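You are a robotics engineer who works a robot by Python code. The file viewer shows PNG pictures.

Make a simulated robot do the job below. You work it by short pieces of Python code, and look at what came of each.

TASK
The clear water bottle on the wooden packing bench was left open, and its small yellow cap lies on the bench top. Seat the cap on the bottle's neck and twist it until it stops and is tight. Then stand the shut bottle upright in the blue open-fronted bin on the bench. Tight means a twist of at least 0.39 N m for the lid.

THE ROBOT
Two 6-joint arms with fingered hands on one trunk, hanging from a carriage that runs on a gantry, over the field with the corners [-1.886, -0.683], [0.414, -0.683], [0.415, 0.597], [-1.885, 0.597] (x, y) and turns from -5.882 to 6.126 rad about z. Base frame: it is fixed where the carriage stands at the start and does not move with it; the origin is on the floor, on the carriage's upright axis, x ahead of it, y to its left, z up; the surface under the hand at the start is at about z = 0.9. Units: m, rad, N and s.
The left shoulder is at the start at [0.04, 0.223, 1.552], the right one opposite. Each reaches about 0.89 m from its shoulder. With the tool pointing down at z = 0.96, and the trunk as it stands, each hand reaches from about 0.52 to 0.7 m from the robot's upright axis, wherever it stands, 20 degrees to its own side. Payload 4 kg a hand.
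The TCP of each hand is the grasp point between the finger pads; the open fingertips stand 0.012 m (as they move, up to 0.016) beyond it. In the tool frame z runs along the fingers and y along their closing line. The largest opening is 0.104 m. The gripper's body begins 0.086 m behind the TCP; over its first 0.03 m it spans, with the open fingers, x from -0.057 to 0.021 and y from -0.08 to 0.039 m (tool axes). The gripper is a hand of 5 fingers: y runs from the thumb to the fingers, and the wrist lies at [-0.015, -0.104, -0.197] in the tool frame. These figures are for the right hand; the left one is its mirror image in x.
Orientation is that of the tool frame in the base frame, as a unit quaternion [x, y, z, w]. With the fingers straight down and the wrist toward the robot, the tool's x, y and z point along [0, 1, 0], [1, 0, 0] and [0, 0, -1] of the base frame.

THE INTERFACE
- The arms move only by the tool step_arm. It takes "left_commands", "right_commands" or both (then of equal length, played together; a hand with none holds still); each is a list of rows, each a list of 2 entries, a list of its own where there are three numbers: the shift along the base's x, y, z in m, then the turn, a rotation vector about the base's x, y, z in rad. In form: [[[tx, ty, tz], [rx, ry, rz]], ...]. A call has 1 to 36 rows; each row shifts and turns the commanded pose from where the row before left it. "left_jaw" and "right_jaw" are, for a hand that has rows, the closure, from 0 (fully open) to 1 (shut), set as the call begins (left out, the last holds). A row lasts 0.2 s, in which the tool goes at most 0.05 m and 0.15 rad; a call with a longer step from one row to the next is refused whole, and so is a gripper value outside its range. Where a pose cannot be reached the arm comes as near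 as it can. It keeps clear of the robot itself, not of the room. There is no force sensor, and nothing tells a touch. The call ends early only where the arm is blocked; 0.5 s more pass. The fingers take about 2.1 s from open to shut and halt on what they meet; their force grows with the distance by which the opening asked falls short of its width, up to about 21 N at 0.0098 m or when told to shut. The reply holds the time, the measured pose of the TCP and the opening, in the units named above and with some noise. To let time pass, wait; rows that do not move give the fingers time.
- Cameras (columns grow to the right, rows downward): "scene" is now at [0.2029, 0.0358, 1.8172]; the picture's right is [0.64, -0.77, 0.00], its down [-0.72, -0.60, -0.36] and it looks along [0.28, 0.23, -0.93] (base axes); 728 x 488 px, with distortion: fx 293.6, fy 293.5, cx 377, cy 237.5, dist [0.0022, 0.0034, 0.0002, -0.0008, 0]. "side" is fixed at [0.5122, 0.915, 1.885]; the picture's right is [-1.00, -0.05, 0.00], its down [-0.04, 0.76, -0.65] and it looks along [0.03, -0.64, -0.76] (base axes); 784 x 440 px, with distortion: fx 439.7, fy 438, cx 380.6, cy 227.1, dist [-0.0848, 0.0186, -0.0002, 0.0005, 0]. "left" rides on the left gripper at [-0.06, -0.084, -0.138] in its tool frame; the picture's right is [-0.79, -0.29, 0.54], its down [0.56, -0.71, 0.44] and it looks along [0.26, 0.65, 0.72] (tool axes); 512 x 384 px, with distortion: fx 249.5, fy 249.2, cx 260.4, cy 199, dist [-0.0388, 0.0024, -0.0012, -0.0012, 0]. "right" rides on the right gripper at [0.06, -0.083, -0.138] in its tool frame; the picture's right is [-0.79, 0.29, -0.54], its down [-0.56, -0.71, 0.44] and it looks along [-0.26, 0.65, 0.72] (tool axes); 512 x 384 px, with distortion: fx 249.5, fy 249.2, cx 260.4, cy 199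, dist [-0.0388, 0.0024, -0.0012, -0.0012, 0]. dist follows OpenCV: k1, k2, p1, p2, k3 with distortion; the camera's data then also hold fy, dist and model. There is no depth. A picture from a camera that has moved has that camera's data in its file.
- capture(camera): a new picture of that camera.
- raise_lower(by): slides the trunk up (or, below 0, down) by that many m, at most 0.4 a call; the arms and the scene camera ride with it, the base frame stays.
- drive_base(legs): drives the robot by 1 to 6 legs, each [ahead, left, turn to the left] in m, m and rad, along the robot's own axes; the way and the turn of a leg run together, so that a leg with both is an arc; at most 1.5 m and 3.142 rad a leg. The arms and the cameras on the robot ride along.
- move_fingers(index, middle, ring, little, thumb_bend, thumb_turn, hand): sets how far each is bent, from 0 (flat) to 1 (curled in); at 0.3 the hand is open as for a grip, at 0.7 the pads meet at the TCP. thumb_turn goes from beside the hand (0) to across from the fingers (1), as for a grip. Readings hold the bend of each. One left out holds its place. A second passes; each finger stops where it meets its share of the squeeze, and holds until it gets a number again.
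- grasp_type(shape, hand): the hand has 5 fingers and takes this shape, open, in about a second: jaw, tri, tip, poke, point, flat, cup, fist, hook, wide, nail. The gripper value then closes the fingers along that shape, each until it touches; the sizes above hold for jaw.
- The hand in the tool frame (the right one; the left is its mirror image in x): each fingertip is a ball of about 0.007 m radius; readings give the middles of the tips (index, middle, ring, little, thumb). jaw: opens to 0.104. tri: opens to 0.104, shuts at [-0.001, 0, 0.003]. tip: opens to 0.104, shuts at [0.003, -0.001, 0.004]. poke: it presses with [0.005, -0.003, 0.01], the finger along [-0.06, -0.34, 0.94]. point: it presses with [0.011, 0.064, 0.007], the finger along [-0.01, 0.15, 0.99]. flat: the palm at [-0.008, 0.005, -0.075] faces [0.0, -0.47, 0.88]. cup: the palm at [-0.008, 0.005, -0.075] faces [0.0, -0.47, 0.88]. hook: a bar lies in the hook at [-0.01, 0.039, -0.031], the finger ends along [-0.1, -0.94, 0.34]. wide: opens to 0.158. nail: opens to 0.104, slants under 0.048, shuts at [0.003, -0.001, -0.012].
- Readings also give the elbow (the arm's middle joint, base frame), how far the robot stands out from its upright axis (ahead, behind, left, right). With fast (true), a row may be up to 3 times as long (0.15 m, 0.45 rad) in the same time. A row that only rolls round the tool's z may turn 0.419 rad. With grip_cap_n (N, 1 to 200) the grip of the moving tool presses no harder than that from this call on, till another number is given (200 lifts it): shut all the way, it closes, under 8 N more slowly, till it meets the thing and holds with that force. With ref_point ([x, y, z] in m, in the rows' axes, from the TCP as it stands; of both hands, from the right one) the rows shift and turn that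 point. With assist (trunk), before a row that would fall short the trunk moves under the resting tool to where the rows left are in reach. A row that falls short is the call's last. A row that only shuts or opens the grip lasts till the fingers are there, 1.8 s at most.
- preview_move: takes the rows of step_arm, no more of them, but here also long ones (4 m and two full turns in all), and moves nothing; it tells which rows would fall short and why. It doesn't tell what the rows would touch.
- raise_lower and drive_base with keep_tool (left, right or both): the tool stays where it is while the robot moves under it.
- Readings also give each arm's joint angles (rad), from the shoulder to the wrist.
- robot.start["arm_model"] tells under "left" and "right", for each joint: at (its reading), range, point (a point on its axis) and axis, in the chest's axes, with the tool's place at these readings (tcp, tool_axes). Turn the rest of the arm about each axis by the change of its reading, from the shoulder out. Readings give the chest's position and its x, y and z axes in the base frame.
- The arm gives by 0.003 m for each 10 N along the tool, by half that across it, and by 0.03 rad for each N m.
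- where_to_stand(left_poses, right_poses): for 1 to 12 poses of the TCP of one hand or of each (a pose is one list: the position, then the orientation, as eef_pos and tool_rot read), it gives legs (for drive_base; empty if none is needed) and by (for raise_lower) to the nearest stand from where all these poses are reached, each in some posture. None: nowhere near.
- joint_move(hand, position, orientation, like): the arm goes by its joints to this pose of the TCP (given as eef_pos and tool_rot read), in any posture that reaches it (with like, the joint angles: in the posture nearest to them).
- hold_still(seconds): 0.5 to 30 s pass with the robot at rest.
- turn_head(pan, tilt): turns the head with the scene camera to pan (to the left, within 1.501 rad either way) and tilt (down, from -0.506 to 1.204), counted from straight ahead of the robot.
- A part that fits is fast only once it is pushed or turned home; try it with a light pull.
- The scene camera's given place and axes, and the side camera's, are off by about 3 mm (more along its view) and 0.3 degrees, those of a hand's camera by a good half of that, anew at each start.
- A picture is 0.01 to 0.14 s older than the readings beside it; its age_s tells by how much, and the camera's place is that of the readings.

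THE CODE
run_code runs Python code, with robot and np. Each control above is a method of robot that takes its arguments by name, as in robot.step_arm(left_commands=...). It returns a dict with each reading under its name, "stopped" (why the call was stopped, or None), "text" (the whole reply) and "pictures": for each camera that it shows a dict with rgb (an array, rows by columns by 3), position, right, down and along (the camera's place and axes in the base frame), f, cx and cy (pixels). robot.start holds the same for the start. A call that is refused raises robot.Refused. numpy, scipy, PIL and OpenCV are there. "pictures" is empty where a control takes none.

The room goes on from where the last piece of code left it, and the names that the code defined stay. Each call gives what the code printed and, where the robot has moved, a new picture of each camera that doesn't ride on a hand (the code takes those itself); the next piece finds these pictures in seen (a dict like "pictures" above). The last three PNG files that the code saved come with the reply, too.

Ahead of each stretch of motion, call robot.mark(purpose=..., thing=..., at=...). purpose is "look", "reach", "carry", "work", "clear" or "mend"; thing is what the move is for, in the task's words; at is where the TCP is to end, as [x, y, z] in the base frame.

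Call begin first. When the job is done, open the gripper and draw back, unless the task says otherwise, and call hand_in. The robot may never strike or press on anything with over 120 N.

Request:
begin()

```text
The code runs in /workdir/runs/start0.
t: 0.0
left_eef_pos: [0.5065, 0.3623, 1.2414]
left_tool_rot: [0.708, 0.706, 0.0, -0.001]
left_gripper_width: 0.1039
left_shape: jaw
left_bend: [0.3, 0.3, 0.3, 0.3, 0.3, 0.98]
left_fingertips: [[-0.011, 0.058, 0.003], [0.0107, 0.0589, 0.0047], [0.0313, 0.0592, 0.0], [0.0548, 0.055, -0.0186], [-0.0002, -0.0587, 0.0012]]
left_joint angles: [0.229, 0.442, 0.0, 2.082, 0.401, -1.623, 0.211]
left_elbow: [0.1399, 0.3689, 1.2531]
right_eef_pos: [0.5994, -0.1704, 0.9812]
right_tool_rot: [0.707, 0.707, -0.001, 0.001]
right_gripper_width: 0.1039
right_shape: jaw
right_bend: [0.3, 0.3, 0.3, 0.3, 0.3, 0.98]
right_fingertips: [[0.0115, 0.0581, 0.0029], [-0.01, 0.0587, 0.0037], [-0.0313, 0.0594, -0.0005], [-0.055, 0.0546, -0.0184], [-0.0004, -0.0593, 0.0026]]
right_joint angles: [0.365, -0.192, 0.0, 1.054, -0.264, -0.784, 0.134]
right_elbow: [0.1896, -0.1571, 1.2471]
trunk travel left (down, up): [-0.725, 0.075]
robot x, y, heading: [0.0019, -0.0019, -0.002]
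stands out: [0.675, 0.094, 0.439, 0.288]
chest position: [-0.0002, -0.0002, 1.5518]
chest axes: [[1.0, 0.0, 0.0], [0.0, 1.0, 0.0], [0.0, 0.0, 1.0]]
head pan, tilt: [0.695, 1.201]
at 0 s; pictures: scene, side
```

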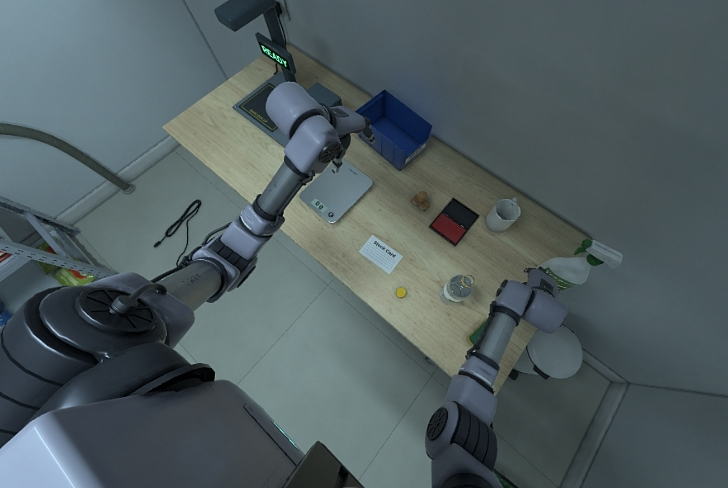

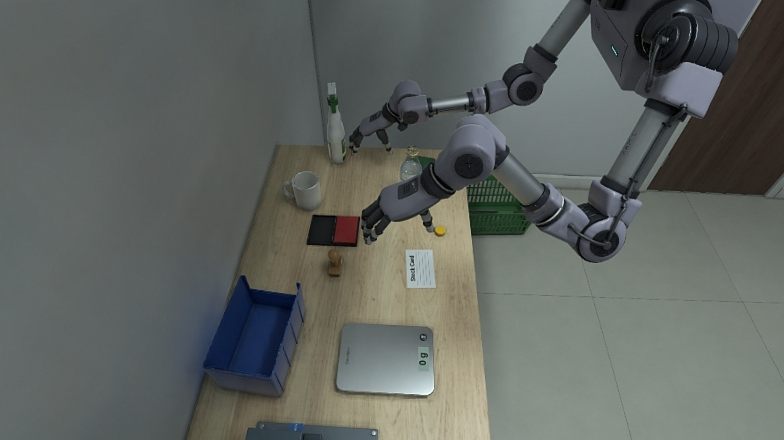

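```python
import json, numpy as np, cv2
from PIL import Image
s=robot.start
print(s.keys())
for k,v in s.items():
    if k not in('pictures',): print(k, v if k!='text' else '')
for k,p in s['pictures'].items():
    print(k,{a:(b if a!='rgb' else b.shape) for a,b in p.items()})
def crop(p,x0,y0,x1,y1,sc,name):
    im=Image.fromarray(np.asarray(p['rgb'],dtype=np.uint8)).crop((x0,y0,x1,y1)).resize((int((x1-x0)*sc),int((y1-y0)*sc)),Image.BICUBIC); im.save(name)
crop(s['pictures']['scene'],340,170,540,350,5,'a.png')
crop(s['pictures']['side'],340,120,480,260,7,'b.png')
crop(s['pictures']['scene'],320,70,460,190,7,'c.png')
```

```text
dict_keys(['stopped', 'text', 't', 'left_eef_pos', 'left_tool_rot', 'left_gripper_width', 'left_shape', 'left_bend', 'left_fingertips', 'left_joint angles', 'left_elbow', 'right_eef_pos', 'right_tool_rot', 'right_gripper_width', 'right_shape', 'right_bend', 'right_fingertips', 'right_joint angles', 'right_elbow', 'trunk travel left (down, up)', 'robot x, y, heading', 'stands out', 'chest position', 'chest axes', 'head pan, tilt', 'pictures', 'arm_model'])
stopped None
text 
t 0.0
left_eef_pos [0.5065, 0.3623, 1.2414]
left_tool_rot [0.708, 0.706, 0.0, -0.001]
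left_gripper_width 0.1039
left_shape jaw
left_bend [0.3, 0.3, 0.3, 0.3, 0.3, 0.98]
left_fingertips [[-0.011, 0.058, 0.003], [0.0107, 0.0589, 0.0047], [0.0313, 0.0592, 0.0], [0.0548, 0.055, -0.0186], [-0.0002, -0.0587, 0.0012]]
left_joint angles [0.229, 0.442, 0.0, 2.082, 0.401, -1.623, 0.211]
left_elbow [0.1399, 0.3689, 1.2531]
right_eef_pos [0.5994, -0.1704, 0.9812]
right_tool_rot [0.707, 0.707, -0.001, 0.001]
right_gripper_width 0.1039
right_shape jaw
right_bend [0.3, 0.3, 0.3, 0.3, 0.3, 0.98]
right_fingertips [[0.0115, 0.0581, 0.0029], [-0.01, 0.0587, 0.0037], [-0.0313, 0.0594, -0.0005], [-0.055, 0.0546, -0.0184], [-0.0004, -0.0593, 0.0026]]
right_joint angles [0.365, -0.192, 0.0, 1.054, -0.264, -0.784, 0.134]
right_elbow [0.1896, -0.1571, 1.2471]
trunk travel left (down, up) [-0.725, 0.075]
robot x, y, heading [0.0019, -0.0019, -0.002]
stands out [0.675, 0.094, 0.439, 0.288]
chest position [-0.0002, -0.0002, 1.5518]
chest axes [[1.0, 0.0, 0.0], [0.0, 1.0, 0.0], [0.0, 0.0, 1.0]]
head pan, tilt [0.695, 1.201]
arm_model {'left': {'at': [0.22934, 0.44087, 0.0, 2.082, 0.40143, -1.62246, 0.21049], 'range': [[-1.15192, 2.96706], [-0.40143, 2.56563], [0.0, 0.0], [0.03491, 2.51327], [-2.86234, 2.86234], [-2.00713, 2.00713], [-3.00197, 3.00197]], 'point': [[0.04, 0.1524, 0.0], [0.04, 0.223, 0.0], [0.0612, 0.267, -0.0909], [0.1402, 0.3698, -0.2962], [0.2341, 0.3604, -0.2539], [0.4018, 0.3778, -0.1139], [0.4349, 0.3778, -0.1578]], 'axis': [[0.0, -1.0, 0.0], [0.9738, 0.0, 0.2273], [0.0, 0.0, 0.0], [0.097, -0.9044, -0.4155], [-0.7488, 0.2087, -0.6291], [-0.1669, -0.9779, -0.1258], [-0.6019, 0.0, 0.7986]], 'slides': [False, False, False, False, False, False, False], 'tcp': [0.5063, 0.3628, -0.3111], 'tool_axes': [[0.0001, 1.0, 0.0], [1.0, -0.0001, 0.0001], [0.0001, 0.0, -1.0]]}, 'right':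 {'at': [0.3639, -0.19234, 0.0, 1.05383, -0.26285, -0.78453, 0.13422], 'range': [[-1.15192, 2.96706], [-0.40143, 2.56563], [0.0, 0.0], [0.03491, 2.51327], [-2.86234, 2.86234], [-2.00713, 2.00713], [-3.00197, 3.00197]], 'point': [[0.04, -0.1523, 0.0], [0.04, -0.223, 0.0], [0.0761, -0.2032, -0.0947], [0.1885, -0.1572, -0.3049], [0.2811, -0.1428, -0.3486], [0.4947, -0.185, -0.3737], [0.5278, -0.185, -0.4177]], 'axis': [[0.0, -1.0, 0.0], [-0.9345, 0.0, -0.3559], [0.0, 0.0, 0.0], [0.0681, -0.9815, -0.1787], [0.9851, 0.0945, -0.1439], [0.1068, -0.991, 0.0804], [0.6018, 0.0001, -0.7987]], 'slides': [False, False, False, False, False, False, False], 'tcp': [0.5991, -0.17, -0.571], 'tool_axes': [[0.0, 1.0, 0.0001], [1.0, 0.0, 0.0], [0.0, 0.0001, -1.0]]}}
scene {'position': array([0.2029, 0.0358, 1.8172]), 'right': array([ 0.6405, -0.768 ,  0.    ]), 'down': array([-0.7158, -0.5969, -0.3624]), 'along': array([ 0.2783,  0.2321, -0.932 ]), 'f': 293.6, 'cx': 377.0, 'cy': 237.5, 'fy': 293.5, 'dist': array([ 0.0022,  0.0034,  0.0002, -0.0008,  0.    ]), 'model': 'radial', 'age_s': 0.031, 'rgb': (488, 728, 3)}
right {'position': array([ 0.5157, -0.1081,  1.1184]), 'right': array([ 0.2869, -0.789 ,  0.5433]), 'down': array([-0.7066, -0.5573, -0.4361]), 'along': array([ 0.6469, -0.2587, -0.7174]), 'f': 249.5, 'cx': 260.4, 'cy': 199.0, 'fy': 249.2, 'dist': array([-0.0388,  0.0024, -0.0012, -0.0012,  0.    ]), 'model': 'radial', 'age_s': 0.034, 'rgb': (384, 512, 3)}
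left {'position': array([0.4239, 0.302 , 1.38  ]), 'right': array([-0.2875, -0.7887, -0.5434]), 'down': array([-0.7057,  0.558 , -0.4366]), 'along': array([ 0.6476,  0.2579, -0.7169]), 'f': 249.5, 'cx': 260.4, 'cy': 199.0, 'fy': 249.2, 'dist': array([-0.0388,  0.0024, -0.0012, -0.0012,  0.    ]), 'model': 'radial', 'age_s': 0.029, 'rgb': (384, 512, 3)}
side {'position': array([0.5122, 0.915 , 1.885 ]), 'right': array([-0.9986, -0.0529,  0.    ]), 'down': array([-0.0404,  0.7625, -0.6457]), 'along': array([ 0.0342, -0.6448, -0.7636]), 'f': 439.7, 'cx': 380.6, 'cy': 227.1, 'fy': 438.0, 'dist': array([-0.0848,  0.0186, -0.0002,  0.0005,  0.    ]), 'model': 'radial', 'age_s': 0.085, 'rgb': (440, 784, 3)}
at 0 s; pictures: a.png, b.png, c.png
```

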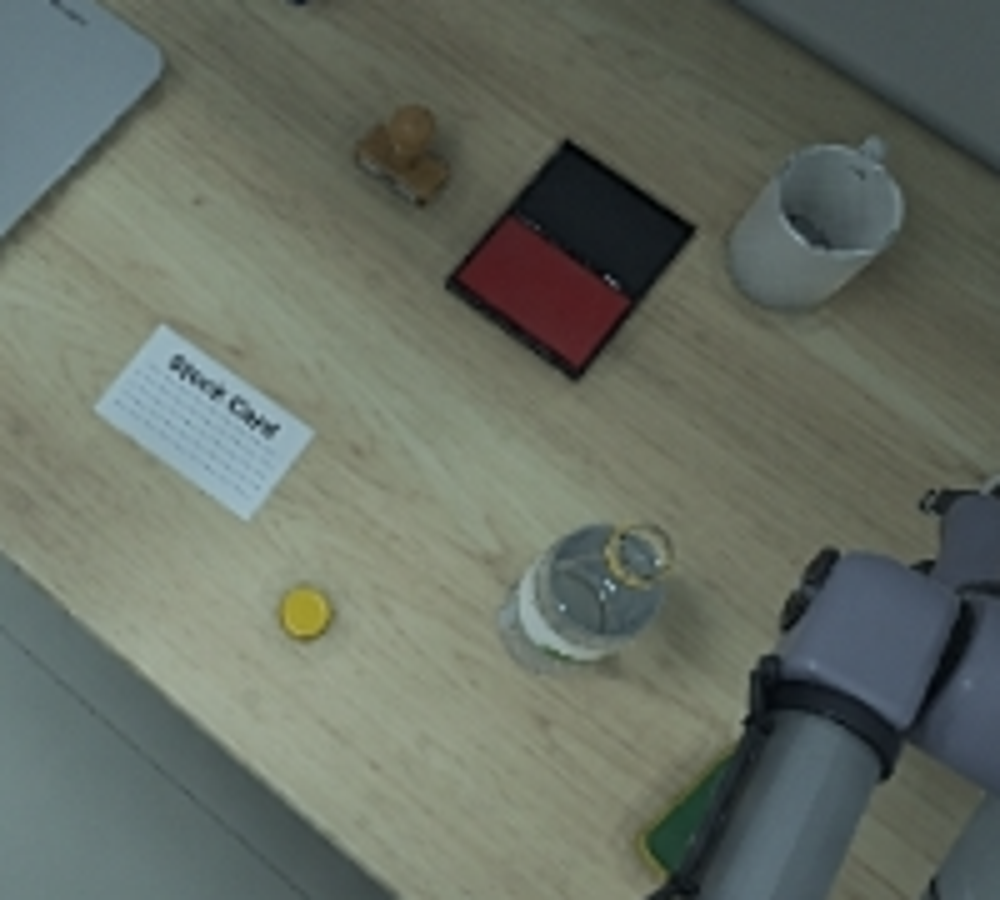

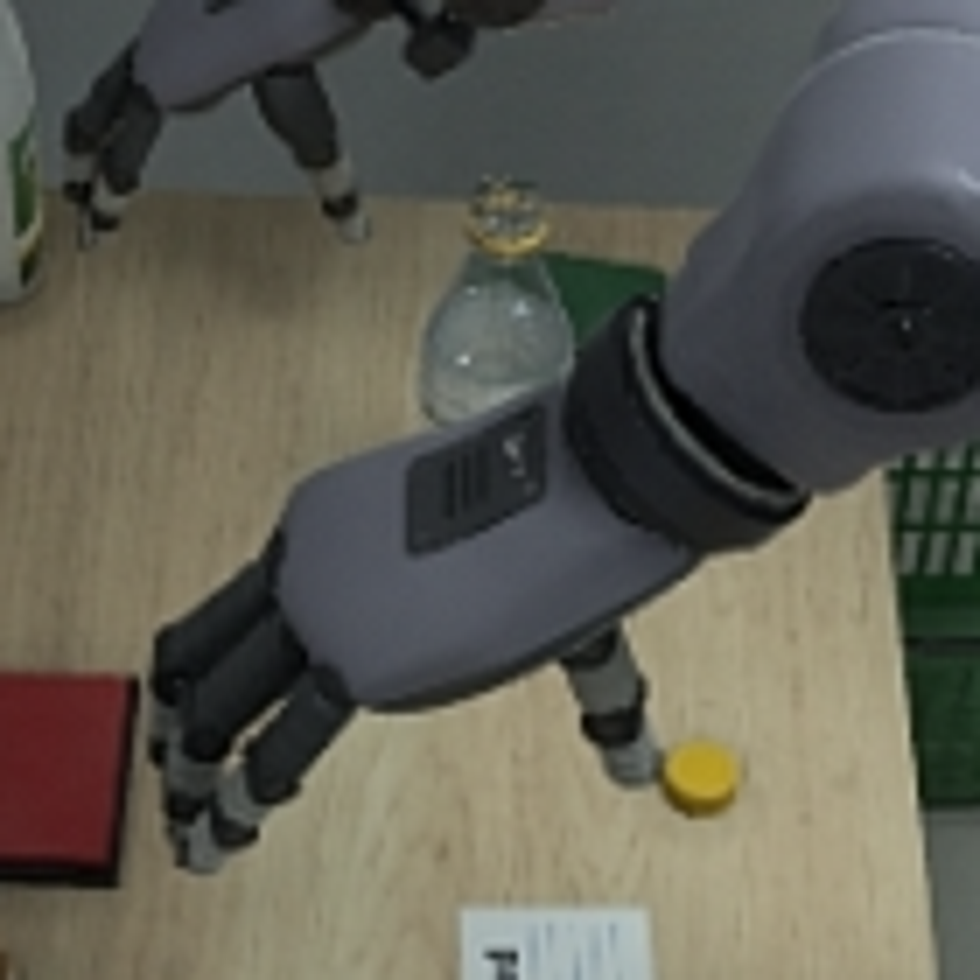

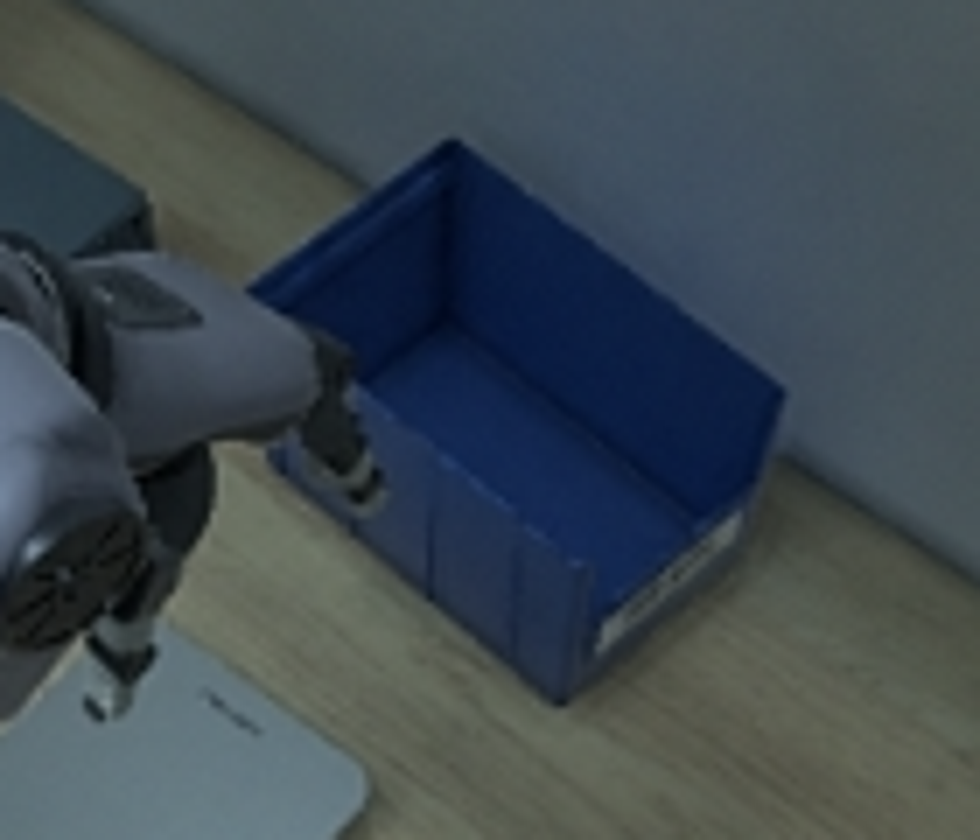

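```python
from scipy.spatial.transform import Rotation as R
np.set_printoptions(precision=4,suppress=True,linewidth=160)
def K(p): return np.array([[p['f'],0,p['cx']],[0,p.get('fy',p['f']),p['cy']],[0,0,1.]])
def RC(p): return np.array([p['right'],p['down'],p['along']],float)
def ray(p,u,v):
    n=cv2.undistortPoints(np.array([[[u,v]]],float),K(p),np.array(p['dist'],float))[0,0]
    d=RC(p).T@np.array([n[0],n[1],1]); return np.array(p['position'],float),d/np.linalg.norm(d)
def onz(p,u,v,z):
    o,d=ray(p,u,v); return o+d*(z-o[2])/d[2]
def proj(p,X):
    X=np.atleast_2d(np.array(X,float)); Xc=(X-p['position'])@RC(p).T
    return cv2.projectPoints(Xc,np.zeros(3),np.zeros(3),K(p),np.array(p['dist'],float))[0][:,0]
def tri(*obs):
    A=np.zeros((3,3));b=np.zeros(3);rs=[]
    for p,u,v in obs:
        o,d=ray(p,u,v);M=np.eye(3)-np.outer(d,d);A+=M;b+=M@o;rs.append((o,M))
    X=np.linalg.solve(A,b); return X,[round(float(np.linalg.norm(M@(X-o))),4) for o,M in rs]
P0=s['pictures']; sc=P0['scene']; sd=P0['side']
def c(x0,y0,k,x,y): return (x0+x/k-0.5,y0+y/k-0.5)
print('cap',tri((sc,*c(340,170,5,306,612)),(sd,*c(340,120,7,702,770))))
print('neck ring',tri((sc,*c(340,170,5,636,558)),(sd,*c(340,120,7,508,228))))
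print('neck top',tri((sc,*c(340,170,5,645,548)),(sd,*c(340,120,7,506,200))))
print('card',tri((sc,*c(340,170,5,314,433)),(sd,*c(340,120,7,461,909))))
print('card',tri((sc,*c(340,170,5,248,520)),(sd,*c(340,120,7,647,908))))
crop(P0['right'],0,0,512,384,2,'a.png');crop(P0['left'],0,0,512,384,2,'b.png');crop(sd,190,250,450,440,4,'c.png')
```

```text
cap (array([0.3833, 0.0897, 0.9072]), [0.0007, 0.0007])
neck ring (array([ 0.4744, -0.0317,  1.0918]), [0.0009, 0.0009])
neck top (array([ 0.4759, -0.031 ,  1.1066]), [0.0009, 0.0009])
card (array([0.4816, 0.1591, 0.896 ]), [0.0008, 0.0008])
card (array([0.4073, 0.1556, 0.8976]), [0.0001, 0.0001])
at 0 s; pictures: a.png, b.png, c.png
```

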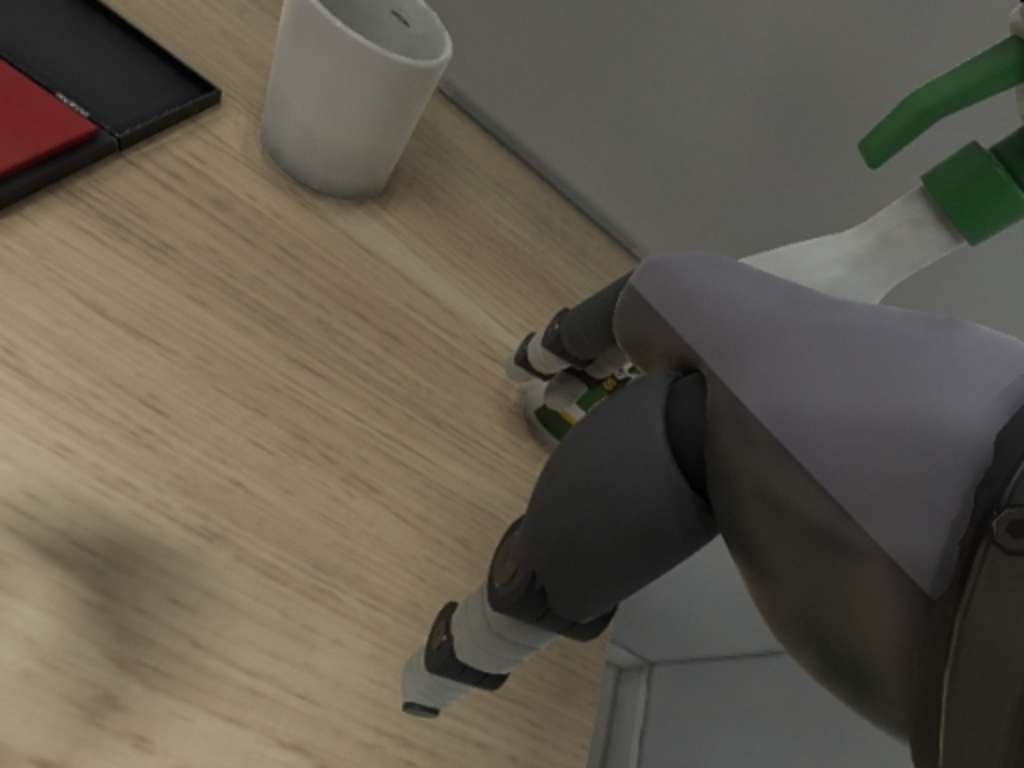

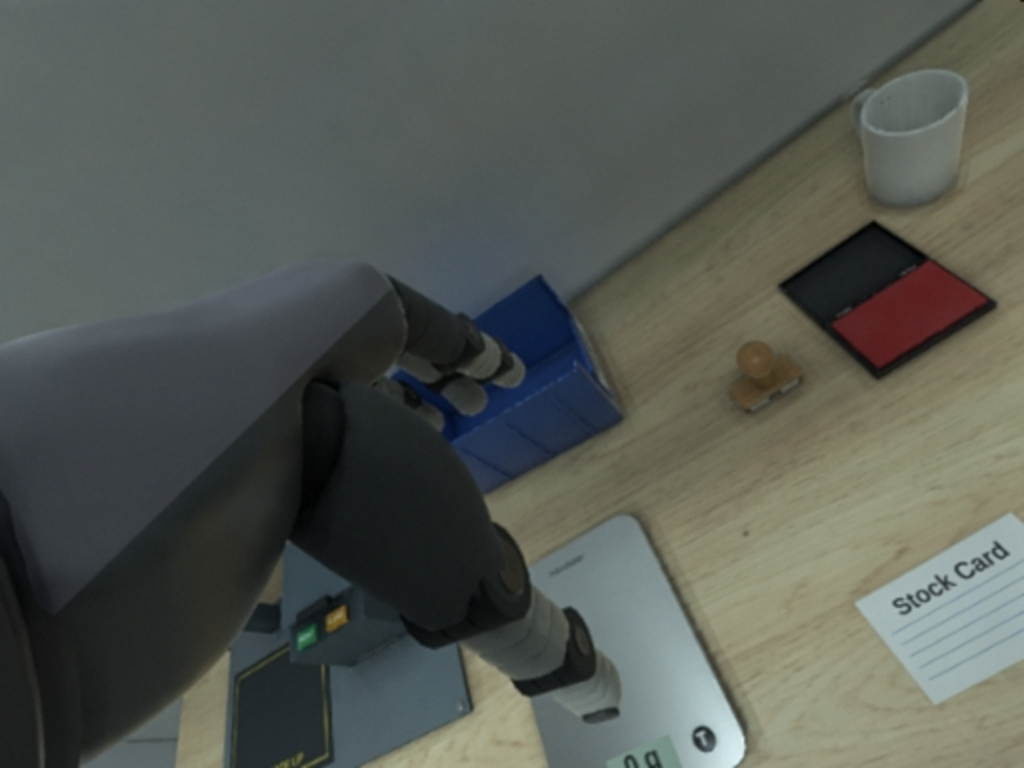

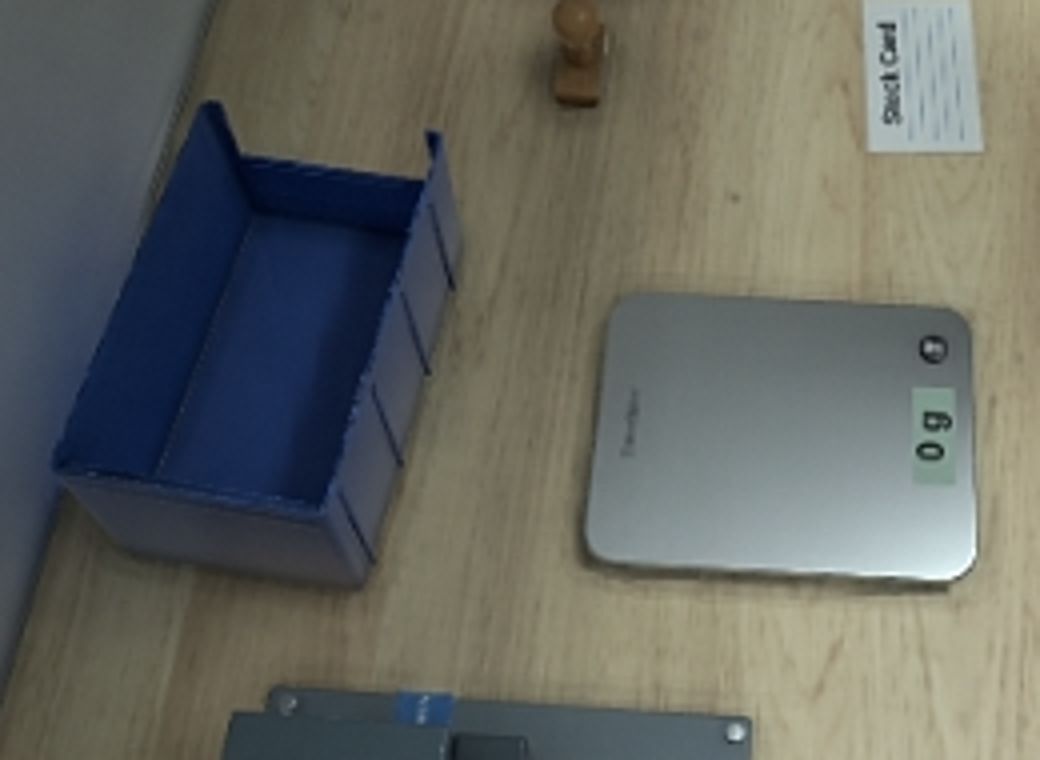

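```python
A=lambda x,y:(sc,*c(320,70,7,x,y)); B=lambda x,y:(sd,*c(190,250,4,x,y))
for n,a,b in [('top back far',(452,140),(54,468)),('top back near',(247,291),(325,512)),('top front far',(786,391),(207,101)),('top front near',(585,563),(433,131)),('floor back far',(447,320),None),('bottom front near',(560,707),(461,255)),('bottom back near',(278,470),(362,585)),('floor front far',(700,517),(253,210))]:
    if b: print(n,tri(A(*a),B(*b)))
    else: print(n,onz(*A(*a),0.9))
print('wall',onz(sd,276,146,0.897),onz(sd,186,436,0.897),'edge',onz(sd,464,152,0.897),onz(sd,489,436,0.897))
for n,u,v in [('mug',306,200),('spray',337,158),('stamp',334,268),('pad',308,244),('pad',358,246),('pad',360,216),('scale',342,324),('scale',433,328),('scale',433,396),('scale',336,392)]:
    print(n,onz(sd,u,v,0.9))
print('sponge',onz(sc,*c(340,170,5,645,845),0.92),onz(sc,*c(340,170,5,730,755),0.92))
# average several shots
def avg(cam,n=6):
    ps=[robot.capture(camera=cam)['pictures'][cam] for _ in range(n)]
    p=dict(ps[-1]); p['rgb']=np.mean([q['rgb'] for q in ps],0); return p
scA=avg('scene'); sdA=avg('side')
crop(scA,385,265,485,315,12,'a.png'); crop(sdA,390,138,460,248,10,'b.png')
```

```text
top back far (array([0.8978, 0.5823, 1.0209]), [0.0006, 0.0006])
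top back near (array([0.7521, 0.5958, 1.023 ]), [0.0014, 0.0014])
top front far (array([0.8737, 0.3528, 1.0233]), [0.0007, 0.0007])
top front near (array([0.734 , 0.3658, 1.0217]), [0.001, 0.001])
floor back far [0.8963 0.5807 0.9   ]
bottom front near (array([0.7363, 0.3736, 0.8911]), [0.0017, 0.0017])
bottom back near (array([0.7576, 0.5892, 0.8934]), [0.0007, 0.0007])
floor front far (array([0.8586, 0.3746, 0.9314]), [0.0029, 0.0029])
wall [ 0.9442 -0.2747  0.897 ] [0.9434 0.6929 0.897 ] edge [ 0.2862 -0.276   0.897 ] [0.2947 0.6536 0.897 ]
mug [ 0.7935 -0.015   0.9   ]
spray [ 0.7206 -0.2171  0.9   ]
stamp [0.6753 0.2362 0.9   ]
pad [0.7595 0.1574 0.9   ]
pad [0.6165 0.1569 0.9   ]
pad [0.6203 0.0428 0.9   ]
scale [0.6353 0.404  0.9   ]
scale [0.4099 0.4032 0.9   ]
scale [0.4132 0.5728 0.9   ]
scale [0.6307 0.5751 0.9   ]
sponge [ 0.3997 -0.1447  0.92  ] [ 0.4741 -0.1555  0.92  ]
at 0 s; pictures: a.png, b.png
```

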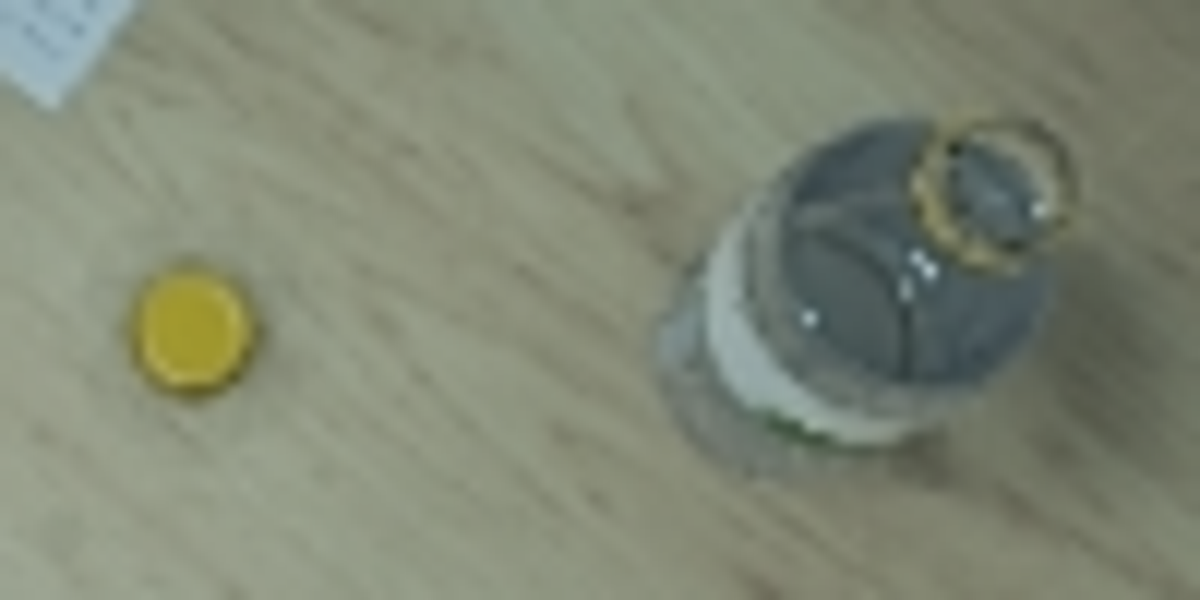

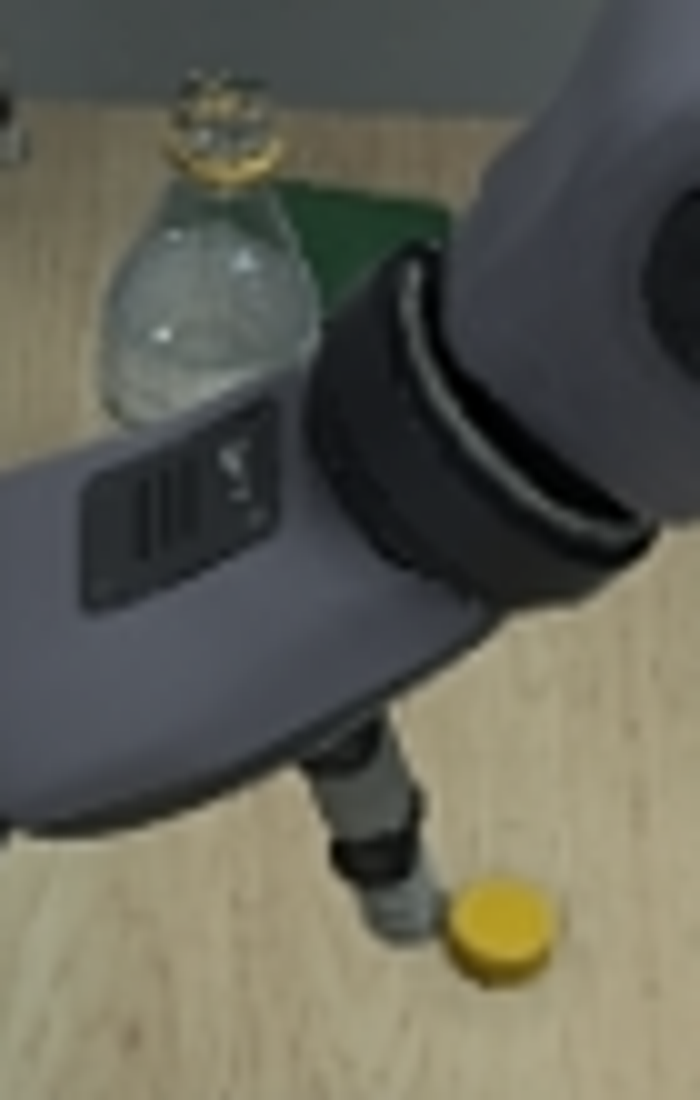

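```python
from scipy.optimize import least_squares
AM=s['arm_model']
def fk(h,q,pts=False):
    m=AM[h]; Rm=np.eye(3); t=np.zeros(3); P=[]
    for i in range(7):
        a=np.array(m['axis'][i]); p=np.array(m['point'][i]); P.append(Rm@p+t)
        if np.linalg.norm(a)<.5: continue
        Ri=R.from_rotvec(a/np.linalg.norm(a)*(q[i]-m['at'][i])).as_matrix()
        t=t+Rm@(p-Ri@p); Rm=Rm@Ri
    pos=Rm@np.array(m['tcp'])+t; rot=Rm@np.array(m['tool_axes']).T
    return (pos,rot,np.array(P)) if pts else (pos,rot)
IDX=[0,1,3,4,5,6]
def ik(h,pos,rot,q0,chest=(0,0,1.5518),yaw=0):
    Rc=R.from_euler('z',yaw).as_matrix()
    pos=Rc.T@(np.array(pos)-np.array(chest)); rot=Rc.T@rot
    rg=np.array(AM[h]['range'])[IDX]
    def f(x):
        q=np.zeros(7);q[IDX]=x;p,r=fk(h,q)
        return np.r_[p-pos,0.2*R.from_matrix(r@rot.T).as_rotvec()]
    x0=np.clip(np.array(q0)[IDX],rg[:,0]+1e-4,rg[:,1]-1e-4)
    r=least_squares(f,x0,bounds=(rg[:,0],rg[:,1]),xtol=1e-6,ftol=1e-8,max_nfev=60)
    q=np.zeros(7);q[IDX]=r.x; return q,np.linalg.norm(r.fun)
RD=np.array([[0,1,0],[1,0,0],[0,0,-1.]]).T
def Rz(d): return R.from_euler('z',d,degrees=True).as_matrix()
def down(d): return Rz(d)@RD
def side(d,tilt=0):
    z=np.array([np.cos(np.radians(d)),np.sin(np.radians(d)),0]);x=np.array([0,0,1.]);y=np.cross(z,x)
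    return np.array([x,y,z]).T@R.from_euler('y',-tilt,degrees=True).as_matrix()
qL0=np.array(s['left_joint angles']); qR0=np.array(s['right_joint angles'])
def sweep(h,pos,chest,q0,yaw=0,start=0):
    out={}
    qs,e=ik(h,pos,down(start),q0,chest,yaw)
    if e>1e-3: return None
    out[start]=qs
    for sg in(1,-1):
        q=qs
        for d in range(10,361,10):
            q2,e=ik(h,pos,down(start+sg*d),q,chest,yaw)
            if e>1e-3 or np.abs(q2-q).max()>0.7: break
            q=q2; out[start+sg*d]=q
    return out
import time;t=time.time()
for chest in [(0,0,1.55),(-0.1,0,1.55),(0,-0.15,1.55),(-0.05,-0.1,1.55),(0,0,1.45),(0,-0.15,1.45),(0,0,1.62),(0.05,-0.15,1.62)]:
    o=sweep('left',(0.475,-0.031,1.105),chest,qL0,start=-30)
    o2=sweep('left',(0.383,0.09,0.91),chest,qL0,start=0)
    print(chest,'neck',(min(o),max(o)) if o else None,'cap',(min(o2),max(o2)) if o2 else None)
print(time.time()-t)
```

```text
(0, 0, 1.55) neck None cap None
(-0.1, 0, 1.55) neck None cap (-110, 30)
(0, -0.15, 1.55) neck (-100, -30) cap (-170, 160)
(-0.05, -0.1, 1.55) neck None cap (-150, 150)
(0, 0, 1.45) neck None cap None
(0, -0.15, 1.45) neck None cap (-110, 130)
(0, 0, 1.62) neck None cap (-120, 60)
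(0.05, -0.15, 1.62) neck (-110, -30) cap (-170, 160)
7.609108924865723
at 0 s; pictures: none, as the robot has not moved
```

```python
def skew(a): return np.array([[0,-a[2],a[1]],[a[2],0,-a[0]],[-a[1],a[0],0]])
MD={}
for h in AM:
    m=AM[h]; ax=np.array(m['axis'])[IDX]; ax/=np.linalg.norm(ax,axis=1)[:,None]
    U,_,Vt=np.linalg.svd(np.array(m['tool_axes']).T)
    MD[h]=dict(ax=ax,pt=np.array(m['point'])[IDX],at=np.array(m['at'])[IDX],rg=np.array(m['range'])[IDX],K=[skew(a) for a in ax],K2=[skew(a)@skew(a) for a in ax],tcp=np.array(m['tcp']),T=U@Vt)
I3=np.eye(3)
def fk6(h,x):
    m=MD[h];Rm=I3;t=np.zeros(3);P=np.empty((6,3));Ax=np.empty((6,3));d=x-m['at'];sn=np.sin(d);cs=1-np.cos(d)
    for i in range(6):
        p=m['pt'][i];P[i]=Rm@p+t;Ax[i]=Rm@m['ax'][i]
        Rm=Rm@(I3+sn[i]*m['K'][i]+cs[i]*m['K2'][i]); t=P[i]-Rm@p
    return Rm@m['tcp']+t,Rm@m['T'],P,Ax
def rv(M):
    w=np.array([M[2,1]-M[1,2],M[0,2]-M[2,0],M[1,0]-M[0,1]])/2;sn=np.linalg.norm(w);a=np.arctan2(sn,(np.trace(M)-1)/2)
    return w*(a/sn) if sn>1e-9 else w
def ik6(h,pos,rot,x0,chest=(0,0,1.5518),yaw=0,it=25):
    c_,s_=np.cos(yaw),np.sin(yaw);Rc=np.array([[c_,-s_,0],[s_,c_,0],[0,0,1]])
    pos=Rc.T@(np.array(pos)-np.array(chest)); rot=Rc.T@rot; rg=MD[h]['rg']; x=np.array(x0,float)
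    for k in range(it):
        p,r,P,Ax=fk6(h,x); e=np.r_[pos-p,0.25*rv(rot@r.T)]; n=np.linalg.norm(e)
        if n<2e-5: break
        J=np.vstack([np.cross(Ax,p-P).T,0.25*Ax.T])
        dx=J.T@np.linalg.solve(J@J.T+(1e-6+0.05*n*n)*np.eye(6),e); mx=np.abs(dx).max()
        if mx>0.5: dx*=0.5/mx
        x=np.clip(x+dx,rg[:,0],rg[:,1])
    return x,n
def sig(h,x):
    p,r,P,Ax=fk6(h,x);J=np.vstack([np.cross(Ax,p-P).T,0.25*Ax.T]);return np.linalg.svd(J)[1][-1]
def marg(h,x): rg=MD[h]['rg'];return min((x-rg[:,0]).min(),(rg[:,1]-x).min())
xL0=qL0[IDX];xR0=qR0[IDX]
rng=np.random.default_rng(0)
def allik(h,pos,rot,chest,yaw=0,n=14):
    out=[];rg=MD[h]['rg']
    for k in range(n):
        x0=np.r_[rng.uniform([-.3,-.2,.6],[1,.8,2]),rng.uniform(rg[3:,0],rg[3:,1])]
        x,e=ik6(h,pos,rot,x0,chest,yaw)
        if e<1e-3 and not any(np.abs(x-y).max()<.05 for y in out): out.append(x)
    return out
def sweep(h,pos,chest,xs,start,yaw=0,st=10):
    out={start:xs}
    for sg in(1,-1):
        x=xs
        for d in range(st,421,st):
            x2,e=ik6(h,pos,down(start+sg*d),x,chest,yaw,it=10)
            if e>1e-3 or np.abs(x2-x).max()>0.6: break
            x=x2; out[start+sg*d]=x
    return out
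NECK=np.array([0.475,-0.031,1.105]);CAP=np.array([0.3833,0.0897,0.908])
t=time.time()
for cz in(1.62,1.55,1.45):
  for cx in(-0.15,-0.05,0.05):
    for cy in(0,-0.15,-0.3):
        ch=(cx,cy,cz);res=[]
        for nm,pos in(('neck',NECK),('cap',CAP)):
            x,e=ik6('left',pos,down(0),xL0,ch)
            if e<1e-3: o=sweep('left',pos,ch,x,0); res.append((nm,min(o),max(o)))
            else: res.append((nm,None))
        print(ch,res)
print(time.time()-t)
```

```text
(-0.15, 0, 1.62) [('neck', None), ('cap', -10, 0)]
(-0.15, -0.15, 1.62) [('neck', -80, 70), ('cap', -30, 0)]
(-0.15, -0.3, 1.62) [('neck', -70, 90), ('cap', None)]
(-0.05, 0, 1.62) [('neck', None), ('cap', -90, 60)]
(-0.05, -0.15, 1.62) [('neck', -140, 0), ('cap', -80, 100)]
(-0.05, -0.3, 1.62) [('neck', -130, 150), ('cap', -50, 100)]
(0.05, 0, 1.62) [('neck', None), ('cap', 0, 40)]
(0.05, -0.15, 1.62) [('neck', None), ('cap', -170, 160)]
(0.05, -0.3, 1.62) [('neck', -110, 130), ('cap', -100, 160)]
(-0.15, 0, 1.55) [('neck', None), ('cap', -80, 60)]
(-0.15, -0.15, 1.55) [('neck', -90, 20), ('cap', -70, 80)]
(-0.15, -0.3, 1.55) [('neck', -80, 100), ('cap', -40, 90)]
(-0.05, 0, 1.55) [('neck', None), ('cap', -140, 0)]
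(-0.05, -0.15, 1.55) [('neck', None), ('cap', -140, 150)]
(-0.05, -0.3, 1.55) [('neck', -100, 120), ('cap', -90, 140)]
(0.05, 0, 1.55) [('neck', None), ('cap', None)]
(0.05, -0.15, 1.55) [('neck', None), ('cap', -170, 160)]
(0.05, -0.3, 1.55) [('neck', -100, 110), ('cap', -160, 170)]
(-0.15, 0, 1.45) [('neck', None), ('cap', None)]
(-0.15, -0.15, 1.45) [('neck', -110, 0), ('cap', -110, 130)]
(-0.15, -0.3, 1.45) [('neck', -100, 120), ('cap', -80, 130)]
(-0.05, 0, 1.45) [('neck', None), ('cap', None)]
(-0.05, -0.15, 1.45) [('neck', None), ('cap', -120, 140)]
(-0.05, -0.3, 1.45) [('neck', -80, 100), ('cap', -130, 150)]
(0.05, 0, 1.45) [('neck', None), ('cap', None)]
(0.05, -0.15, 1.45) [('neck', None), ('cap', -110, 60)]
(0.05, -0.3, 1.45) [('neck', -90, 100), ('cap', -120, 130)]
1.7424366474151611
at 0 s; pictures: none, as the robot has not moved
```

```python
def best_sweep(h,pos,ch,yaw,x0):
    best=None
    for d0 in(-60,0):
        x,e=ik6(h,pos,down(d0),x0,ch,yaw)
        if e<1e-3:
            o=sweep(h,pos,ch,x,d0,yaw)
            if best is None or len(o)>len(best): best=o
    return best
HOLD=np.array([0.475,-0.031,1.0])
t=time.time();rows=[]
for cz in(1.6,1.55,1.48):
  for cx in(-0.1,-0.05,0,0.05):
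    for cy in(-0.1,-0.15,-0.2,-0.25):
      for yw in (0,):
        ch=(cx,cy,cz);o=best_sweep('left',NECK,ch,yw,xL0);oc=best_sweep('left',CAP,ch,yw,xL0)
        ok=[]
        for d in range(-15,136,15):
            sol=allik('right',HOLD,side(d),ch,yw,n=4)
            if sol: ok.append(d)
        print(ch,yw,(min(o),max(o)) if o else None,(min(oc),max(oc)) if oc else None,ok)
print(time.time()-t)
```

```text
(-0.1, -0.1, 1.6) 0 (-110, -20) (-70, 70) []
(-0.1, -0.15, 1.6) 0 (-110, 10) (-70, 80) []
(-0.1, -0.2, 1.6) 0 (-110, 110) (-60, 90) []
(-0.1, -0.25, 1.6) 0 (-110, 120) (-50, 90) []
(-0.05, -0.1, 1.6) 0 (-140, -30) (-100, 100) []
(-0.05, -0.15, 1.6) 0 (-150, -10) (-100, 110) []
(-0.05, -0.2, 1.6) 0 (-160, 40) (-90, 110) []
(-0.05, -0.25, 1.6) 0 (-160, 160) (-70, 110) []
(0, -0.1, 1.6) 0 (-130, -50) (-140, 140) []
(0, -0.15, 1.6) 0 (-120, -20) (-140, 150) []
(0, -0.2, 1.6) 0 (-110, 10) (-120, 150) []
(0, -0.25, 1.6) 0 (-110, 130) (-100, 150) []
(0.05, -0.1, 1.6) 0 (-110, -60) (-180, 150) []
(0.05, -0.15, 1.6) 0 (-100, -30) (-170, 160) []
(0.05, -0.2, 1.6) 0 (-100, 0) (-170, 160) []
(0.05, -0.25, 1.6) 0 (-100, 40) (-160, 170) []
(-0.1, -0.1, 1.55) 0 (-120, -30) (-100, 100) []
(-0.1, -0.15, 1.55) 0 (-130, 0) (-100, 110) []
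(-0.1, -0.2, 1.55) 0 (-130, 130) (-90, 110) []
(-0.1, -0.25, 1.55) 0 (-120, 130) (-80, 120) []
(-0.05, -0.1, 1.55) 0 (-120, -40) (-140, 140) [60]
(-0.05, -0.15, 1.55) 0 (-110, -20) (-140, 150) []
(-0.05, -0.2, 1.55) 0 (-110, 10) (-130, 150) []
(-0.05, -0.25, 1.55) 0 (-100, 120) (-110, 150) []
(0, -0.1, 1.55) 0 (-100, -60) (-180, 160) [60, 75, 90]
(0, -0.15, 1.55) 0 (-100, -30) (-170, 160) [60, 75]
(0, -0.2, 1.55) 0 (-100, 0) (-170, 160) []
(0, -0.25, 1.55) 0 (-100, 50) (-160, 170) []
(0.05, -0.1, 1.55) 0 None (-170, 160) [60, 75, 90, 105]
(0.05, -0.15, 1.55) 0 (-90, -40) (-170, 160) [60, 75, 90]
(0.05, -0.2, 1.55) 0 (-90, -10) (-170, 170) [75, 90]
(0.05, -0.25, 1.55) 0 (-90, 20) (-160, 170) []
(-0.1, -0.1, 1.48) 0 (-120, -40) (-150, 150) [30, 60, 75, 90]
(-0.1, -0.15, 1.48) 0 (-100, -10) (-150, 160) [60, 75]
(-0.1, -0.2, 1.48) 0 (-100, 20) (-130, 160) []
(-0.1, -0.25, 1.48) 0 (-100, 110) (-120, 160) []
(-0.05, -0.1, 1.48) 0 (-90, -50) (-180, 160) [45, 60, 75, 90, 105]
(-0.05, -0.15, 1.48) 0 (-90, -30) (-150, 160) [60, 75, 90]
(-0.05, -0.2, 1.48) 0 (-90, 0) (-150, 170) [60, 90]
(-0.05, -0.25, 1.48) 0 (-90, 100) (-160, 170) [75]
(0, -0.1, 1.48) 0 None (-130, 30) [45, 60, 75, 90, 105, 120]
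(0, -0.15, 1.48) 0 (-70, -40) (-120, 150) [75, 90, 105]
(0, -0.2, 1.48) 0 (-80, -10) (-130, 150) [90, 105]
(0, -0.25, 1.48) 0 (-80, 20) (-130, 150) [105]
(0.05, -0.1, 1.48) 0 None (-120, 20) [45, 75, 90, 105, 120]
(0.05, -0.15, 1.48) 0 (-60, -50) (-120, 140) [90, 105, 120]
(0.05, -0.2, 1.48) 0 (-70, -20) (-120, 140) [90, 105, 120]
(0.05, -0.25, 1.48) 0 (-80, 10) (-130, 140) []
33.53311204910278
at 0 s; pictures: none, as the robot has not moved
```

```python
def side(d,tilt=0):
    z=np.array([np.cos(np.radians(d)),np.sin(np.radians(d)),0]);x=np.array([0,0,1.]);y=np.cross(z,x)
    return np.array([x,y,z]).T@R.from_euler('y',-tilt,degrees=True).as_matrix()
print(side(0,30))
t=time.time()
for rz in(-0.32,-0.38,-0.44,-0.5):
  for rx in(0.36,0.42,0.48,0.54):
    for ry in(0.1,0.15,0.2,0.25):
        pos=np.array([rx,ry,rz]);o=best_sweep('left',pos,(0,0,0),0,xL0)
        ok={}
        for tl in(0,25):
          ok[tl]=[]
          for d in range(45,136,15):
            for x0 in([.4,-.3,1.2,.5,1.0,-1.],[.4,-.3,1.2,-.8,-1.0,-.5],[.4,-.3,1.2,-2,-1.0,1.]):
                x,e=ik6('right',pos-[0,0,.1],side(d,tl),x0,(0,0,0),it=15)
                if e<1e-3: ok[tl].append(d);break
        print(pos,(min(o),max(o)) if o else None,ok)
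print(time.time()-t)
```

```text
[[ 0.5    0.     0.866]
 [ 0.    -1.     0.   ]
 [ 0.866  0.    -0.5  ]]
[ 0.36  0.1  -0.32] None {0: [90, 105, 120, 135], 25: [90, 105, 120]}
[ 0.36  0.15 -0.32] None {0: [105, 120, 135], 25: [120, 135]}
[ 0.36  0.2  -0.32] (-80, -60) {0: [120], 25: []}
[ 0.36  0.25 -0.32] (-100, -50) {0: [], 25: []}
[ 0.42  0.1  -0.32] None {0: [90, 105, 120, 135], 25: [90, 105, 120, 135]}
[ 0.42  0.15 -0.32] None {0: [105, 120, 135], 25: [105]}
[ 0.42  0.2  -0.32] (-70, -10) {0: [135], 25: [120]}
[ 0.42  0.25 -0.32] (-90, 20) {0: [], 25: []}
[ 0.48  0.1  -0.32] (-60, -50) {0: [90, 105, 120], 25: [105, 120, 135]}
[ 0.48  0.15 -0.32] None {0: [90, 105, 120], 25: [90, 135]}
[ 0.48  0.2  -0.32] (-70, 0) {0: [105, 120], 25: []}
[ 0.48  0.25 -0.32] (-80, 90) {0: [], 25: []}
[ 0.54  0.1  -0.32] (-70, -40) {0: [75, 90, 105], 25: [105, 120]}
[ 0.54  0.15 -0.32] (-70, -10) {0: [90, 105], 25: [120]}
[ 0.54  0.2  -0.32] (-70, 20) {0: [105], 25: []}
[ 0.54  0.25 -0.32] (-80, 90) {0: [], 25: []}
[ 0.36  0.1  -0.38] None {0: [75, 90, 105, 120, 135], 25: [90, 105, 120, 135]}
[ 0.36  0.15 -0.38] (-60, -40) {0: [90, 105, 120, 135], 25: [105, 120, 135]}
[ 0.36  0.2  -0.38] (-80, -10) {0: [105, 120, 135], 25: [120, 135]}
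[ 0.36  0.25 -0.38] (-100, 20) {0: [], 25: []}
[ 0.42  0.1  -0.38] (-70, -60) {0: [75, 90, 105, 120], 25: [90, 105, 120, 135]}
[ 0.42  0.15 -0.38] (-70, -30) {0: [90, 105, 120], 25: [105, 120, 135]}
[ 0.42  0.2  -0.38] (-80, 0) {0: [105, 120], 25: [120]}
[ 0.42  0.25 -0.38] (-90, 30) {0: [], 25: []}
[ 0.48  0.1  -0.38] (-80, -50) {0: [45, 60, 75, 90, 105], 25: [75, 90, 105, 120, 135]}
[ 0.48  0.15 -0.38] (-80, -20) {0: [75, 90, 105], 25: [90, 120, 135]}
[ 0.48  0.2  -0.38] (-80, 10) {0: [90, 105], 25: [105]}
[ 0.48  0.25 -0.38] (-90, 100) {0: [], 25: []}
[ 0.54  0.1  -0.38] (-90, -30) {0: [60, 75, 90], 25: [75, 90, 105, 120]}
[ 0.54  0.15 -0.38] (-90, -10) {0: [60, 75, 90], 25: [90, 105, 120]}
[ 0.54  0.2  -0.38] (-90, 40) {0: [60, 75], 25: []}
[ 0.54  0.25 -0.38] (-90, 110) {0: [], 25: []}
[ 0.36  0.1  -0.44] None {0: [45, 60, 75, 90, 105, 120], 25: [90, 105, 120, 135]}
[ 0.36  0.15 -0.44] (-80, -30) {0: [60, 75, 90, 105, 120], 25: [105, 120, 135]}
[ 0.36  0.2  -0.44] (-90, -10) {0: [90, 105], 25: [105, 120, 135]}
[ 0.36  0.25 -0.44] (-100, 30) {0: [105], 25: []}
[ 0.42  0.1  -0.44] (-90, -50) {0: [60, 75, 90, 105], 25: [75, 90, 105, 120, 135]}
[ 0.42  0.15 -0.44] (-90, -20) {0: [60, 75, 90, 105], 25: [90, 105, 120, 135]}
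[ 0.42  0.2  -0.44] (-90, 0) {0: [60, 75, 90], 25: [105, 120]}
[ 0.42  0.25 -0.44] (-100, 110) {0: [], 25: []}
[ 0.48  0.1  -0.44] (-100, -40) {0: [60, 75, 90], 25: [75, 90, 105, 120]}
[ 0.48  0.15 -0.44] (-100, -10) {0: [60, 75], 25: [90, 105, 120]}
[ 0.48  0.2  -0.44] (-100, 20) {0: [], 25: [105]}
[ 0.48  0.25 -0.44] (-100, 110) {0: [], 25: []}
[ 0.54  0.1  -0.44] (-120, -20) {0: [], 25: [75, 90, 105]}
[ 0.54  0.15 -0.44] (-110, 0) {0: [], 25: [90]}
[ 0.54  0.2  -0.44] (-110, 120) {0: [], 25: []}
[ 0.54  0.25 -0.44] (-110, 120) {0: [], 25: []}
[ 0.36  0.1  -0.5 ] (-100, -50) {0: [60, 75, 90], 25: [75, 90, 105, 120, 135]}
[ 0.36  0.15 -0.5 ] (-100, -20) {0: [], 25: [90, 105, 120]}
[ 0.36  0.2  -0.5 ] (-100, 10) {0: [], 25: [105, 120]}
[ 0.36  0.25 -0.5 ] (-110, 120) {0: [], 25: []}
[ 0.42  0.1  -0.5 ] (-110, -40) {0: [], 25: [75, 90, 105, 120]}
[ 0.42  0.15 -0.5 ] (-100, -10) {0: [], 25: [90, 105]}
[ 0.42  0.2  -0.5 ] (-100, 20) {0: [], 25: [105]}
[ 0.42  0.25 -0.5 ] (-110, 120) {0: [], 25: []}
[ 0.48  0.1  -0.5 ] (-130, -30) {0: [], 25: [60, 75, 90, 105]}
[ 0.48  0.15 -0.5 ] (-120, 0) {0: [], 25: [60, 75, 90]}
[ 0.48  0.2  -0.5 ] (-110, 130) {0: [], 25: [75]}
[ 0.48  0.25 -0.5 ] (-110, 130) {0: [], 25: []}
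[ 0.54  0.1  -0.5 ] (-130, -10) {0: [], 25: [60, 75]}
[ 0.54  0.15 -0.5 ] (-130, 20) {0: [], 25: []}
[ 0.54  0.2  -0.5 ] (-130, 140) {0: [], 25: []}
[ 0.54  0.25 -0.5 ] (-130, 150) {0: [], 25: []}
19.135697603225708
at 0 s; pictures: none, as the robot has not moved
```

```python
for pos in([0.5,0.16,-0.46],[0.5,0.05,-0.45],[0.45,0.1,-0.5]):
    print(pos)
    for d in range(-270,91,20):
        sol=allik('left',pos,down(d),(0,0,0),n=24)
        print(d,[(np.round(x,2).tolist(),round(sig('left',x),3)) for x in sorted(sol,key=lambda x:x[4])])
```

```text
[0.5, 0.16, -0.46]
-270 [([0.32, -0.33, 1.59, 2.14, 1.83, -1.78], np.float64(0.112))]
-250 []
-230 []
-210 []
-190 []
-170 []
-150 []
-130 [([0.63, 0.11, 0.92, -2.56, 1.99, 0.91], np.float64(0.087))]
-110 [([0.51, -0.04, 1.36, 0.64, -2.01, -1.66], np.float64(0.108)), ([0.53, 0.16, 1.06, -2.4, 1.85, 1.24], np.float64(0.103))]
-90 [([0.4, -0.02, 1.53, 0.66, -1.85, -1.35], np.float64(0.127)), ([0.42, 0.19, 1.23, -2.32, 1.68, 1.57], np.float64(0.117))]
-70 [([0.29, -0.03, 1.67, 0.57, -1.69, -1.07], np.float64(0.12)), ([0.31, 0.22, 1.39, -2.32, 1.5, 1.9], np.float64(0.126))]
-50 [([0.2, -0.09, 1.78, 0.39, -1.54, -0.8], np.float64(0.114)), ([0.21, 0.22, 1.55, -2.43, 1.34, 2.26], np.float64(0.12))]
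-30 [([0.13, -0.19, 1.82, 0.13, -1.4, -0.54], np.float64(0.114)), ([0.14, 0.18, 1.69, -2.64, 1.26, 2.63], np.float64(0.115))]
-10 [([0.09, -0.31, 1.81, -0.17, -1.26, -0.25], np.float64(0.114))]
10 []
30 [([0.07, -0.15, 1.89, 2.69, 1.38, -2.7], np.float64(0.105))]
50 [([0.12, -0.27, 1.84, 2.4, 1.48, -2.41], np.float64(0.106))]
70 [([0.2, -0.33, 1.74, 2.21, 1.63, -2.1], np.float64(0.113))]
90 [([0.32, -0.33, 1.59, 2.14, 1.83, -1.78], np.float64(0.112))]
[0.5, 0.05, -0.45]
-270 []
-250 []
-230 []
-210 []
-190 []
-170 []
-150 []
-130 [([0.66, -0.09, 0.91, -2.67, 1.94, 1.03], np.float64(0.084))]
-110 [([0.53, -0.29, 1.31, 0.42, -1.95, -1.62], np.float64(0.11)), ([0.54, -0.06, 1.09, -2.56, 1.81, 1.35], np.float64(0.103))]
-90 [([0.41, -0.3, 1.49, 0.38, -1.82, -1.35], np.float64(0.121)), ([0.43, -0.04, 1.27, -2.53, 1.67, 1.66], np.float64(0.119))]
-70 [([0.31, -0.34, 1.62, 0.26, -1.66, -1.1], np.float64(0.118)), ([0.32, -0.04, 1.44, -2.58, 1.52, 1.97], np.float64(0.126))]
-50 [([0.22, -0.08, 1.6, -2.73, 1.39, 2.28], np.float64(0.123))]
-30 []
-10 []
10 []
30 []
50 []
70 []
90 []
[0.45, 0.1, -0.5]
-270 []
-250 []
-230 []
-210 []
-190 []
-170 []
-150 []
-130 [([0.46, 0.0, 1.08, -2.62, 1.95, 0.96], np.float64(0.103))]
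-110 [([0.34, -0.19, 1.46, 0.47, -1.95, -1.69], np.float64(0.122)), ([0.36, 0.04, 1.21, -2.49, 1.79, 1.28], np.float64(0.117))]
-90 [([0.24, -0.19, 1.61, 0.48, -1.79, -1.41], np.float64(0.12)), ([0.26, 0.07, 1.36, -2.43, 1.62, 1.59], np.float64(0.127))]
-70 [([0.14, -0.22, 1.73, 0.38, -1.62, -1.15], np.float64(0.115)), ([0.15, 0.08, 1.51, -2.45, 1.44, 1.9], np.float64(0.125))]
-50 [([0.04, -0.3, 1.81, 0.21, -1.44, -0.91], np.float64(0.113)), ([0.05, 0.06, 1.64, -2.58, 1.28, 2.23], np.float64(0.117))]
-30 [([-0.03, 0.0, 1.77, -2.81, 1.18, 2.58], np.float64(0.113))]
-10 []
10 []
30 [([-0.11, -0.39, 1.91, 2.49, 1.17, -2.72], np.float64(0.1))]
50 []
70 []
90 []
at 0 s; pictures: none, as the robot has not moved
```

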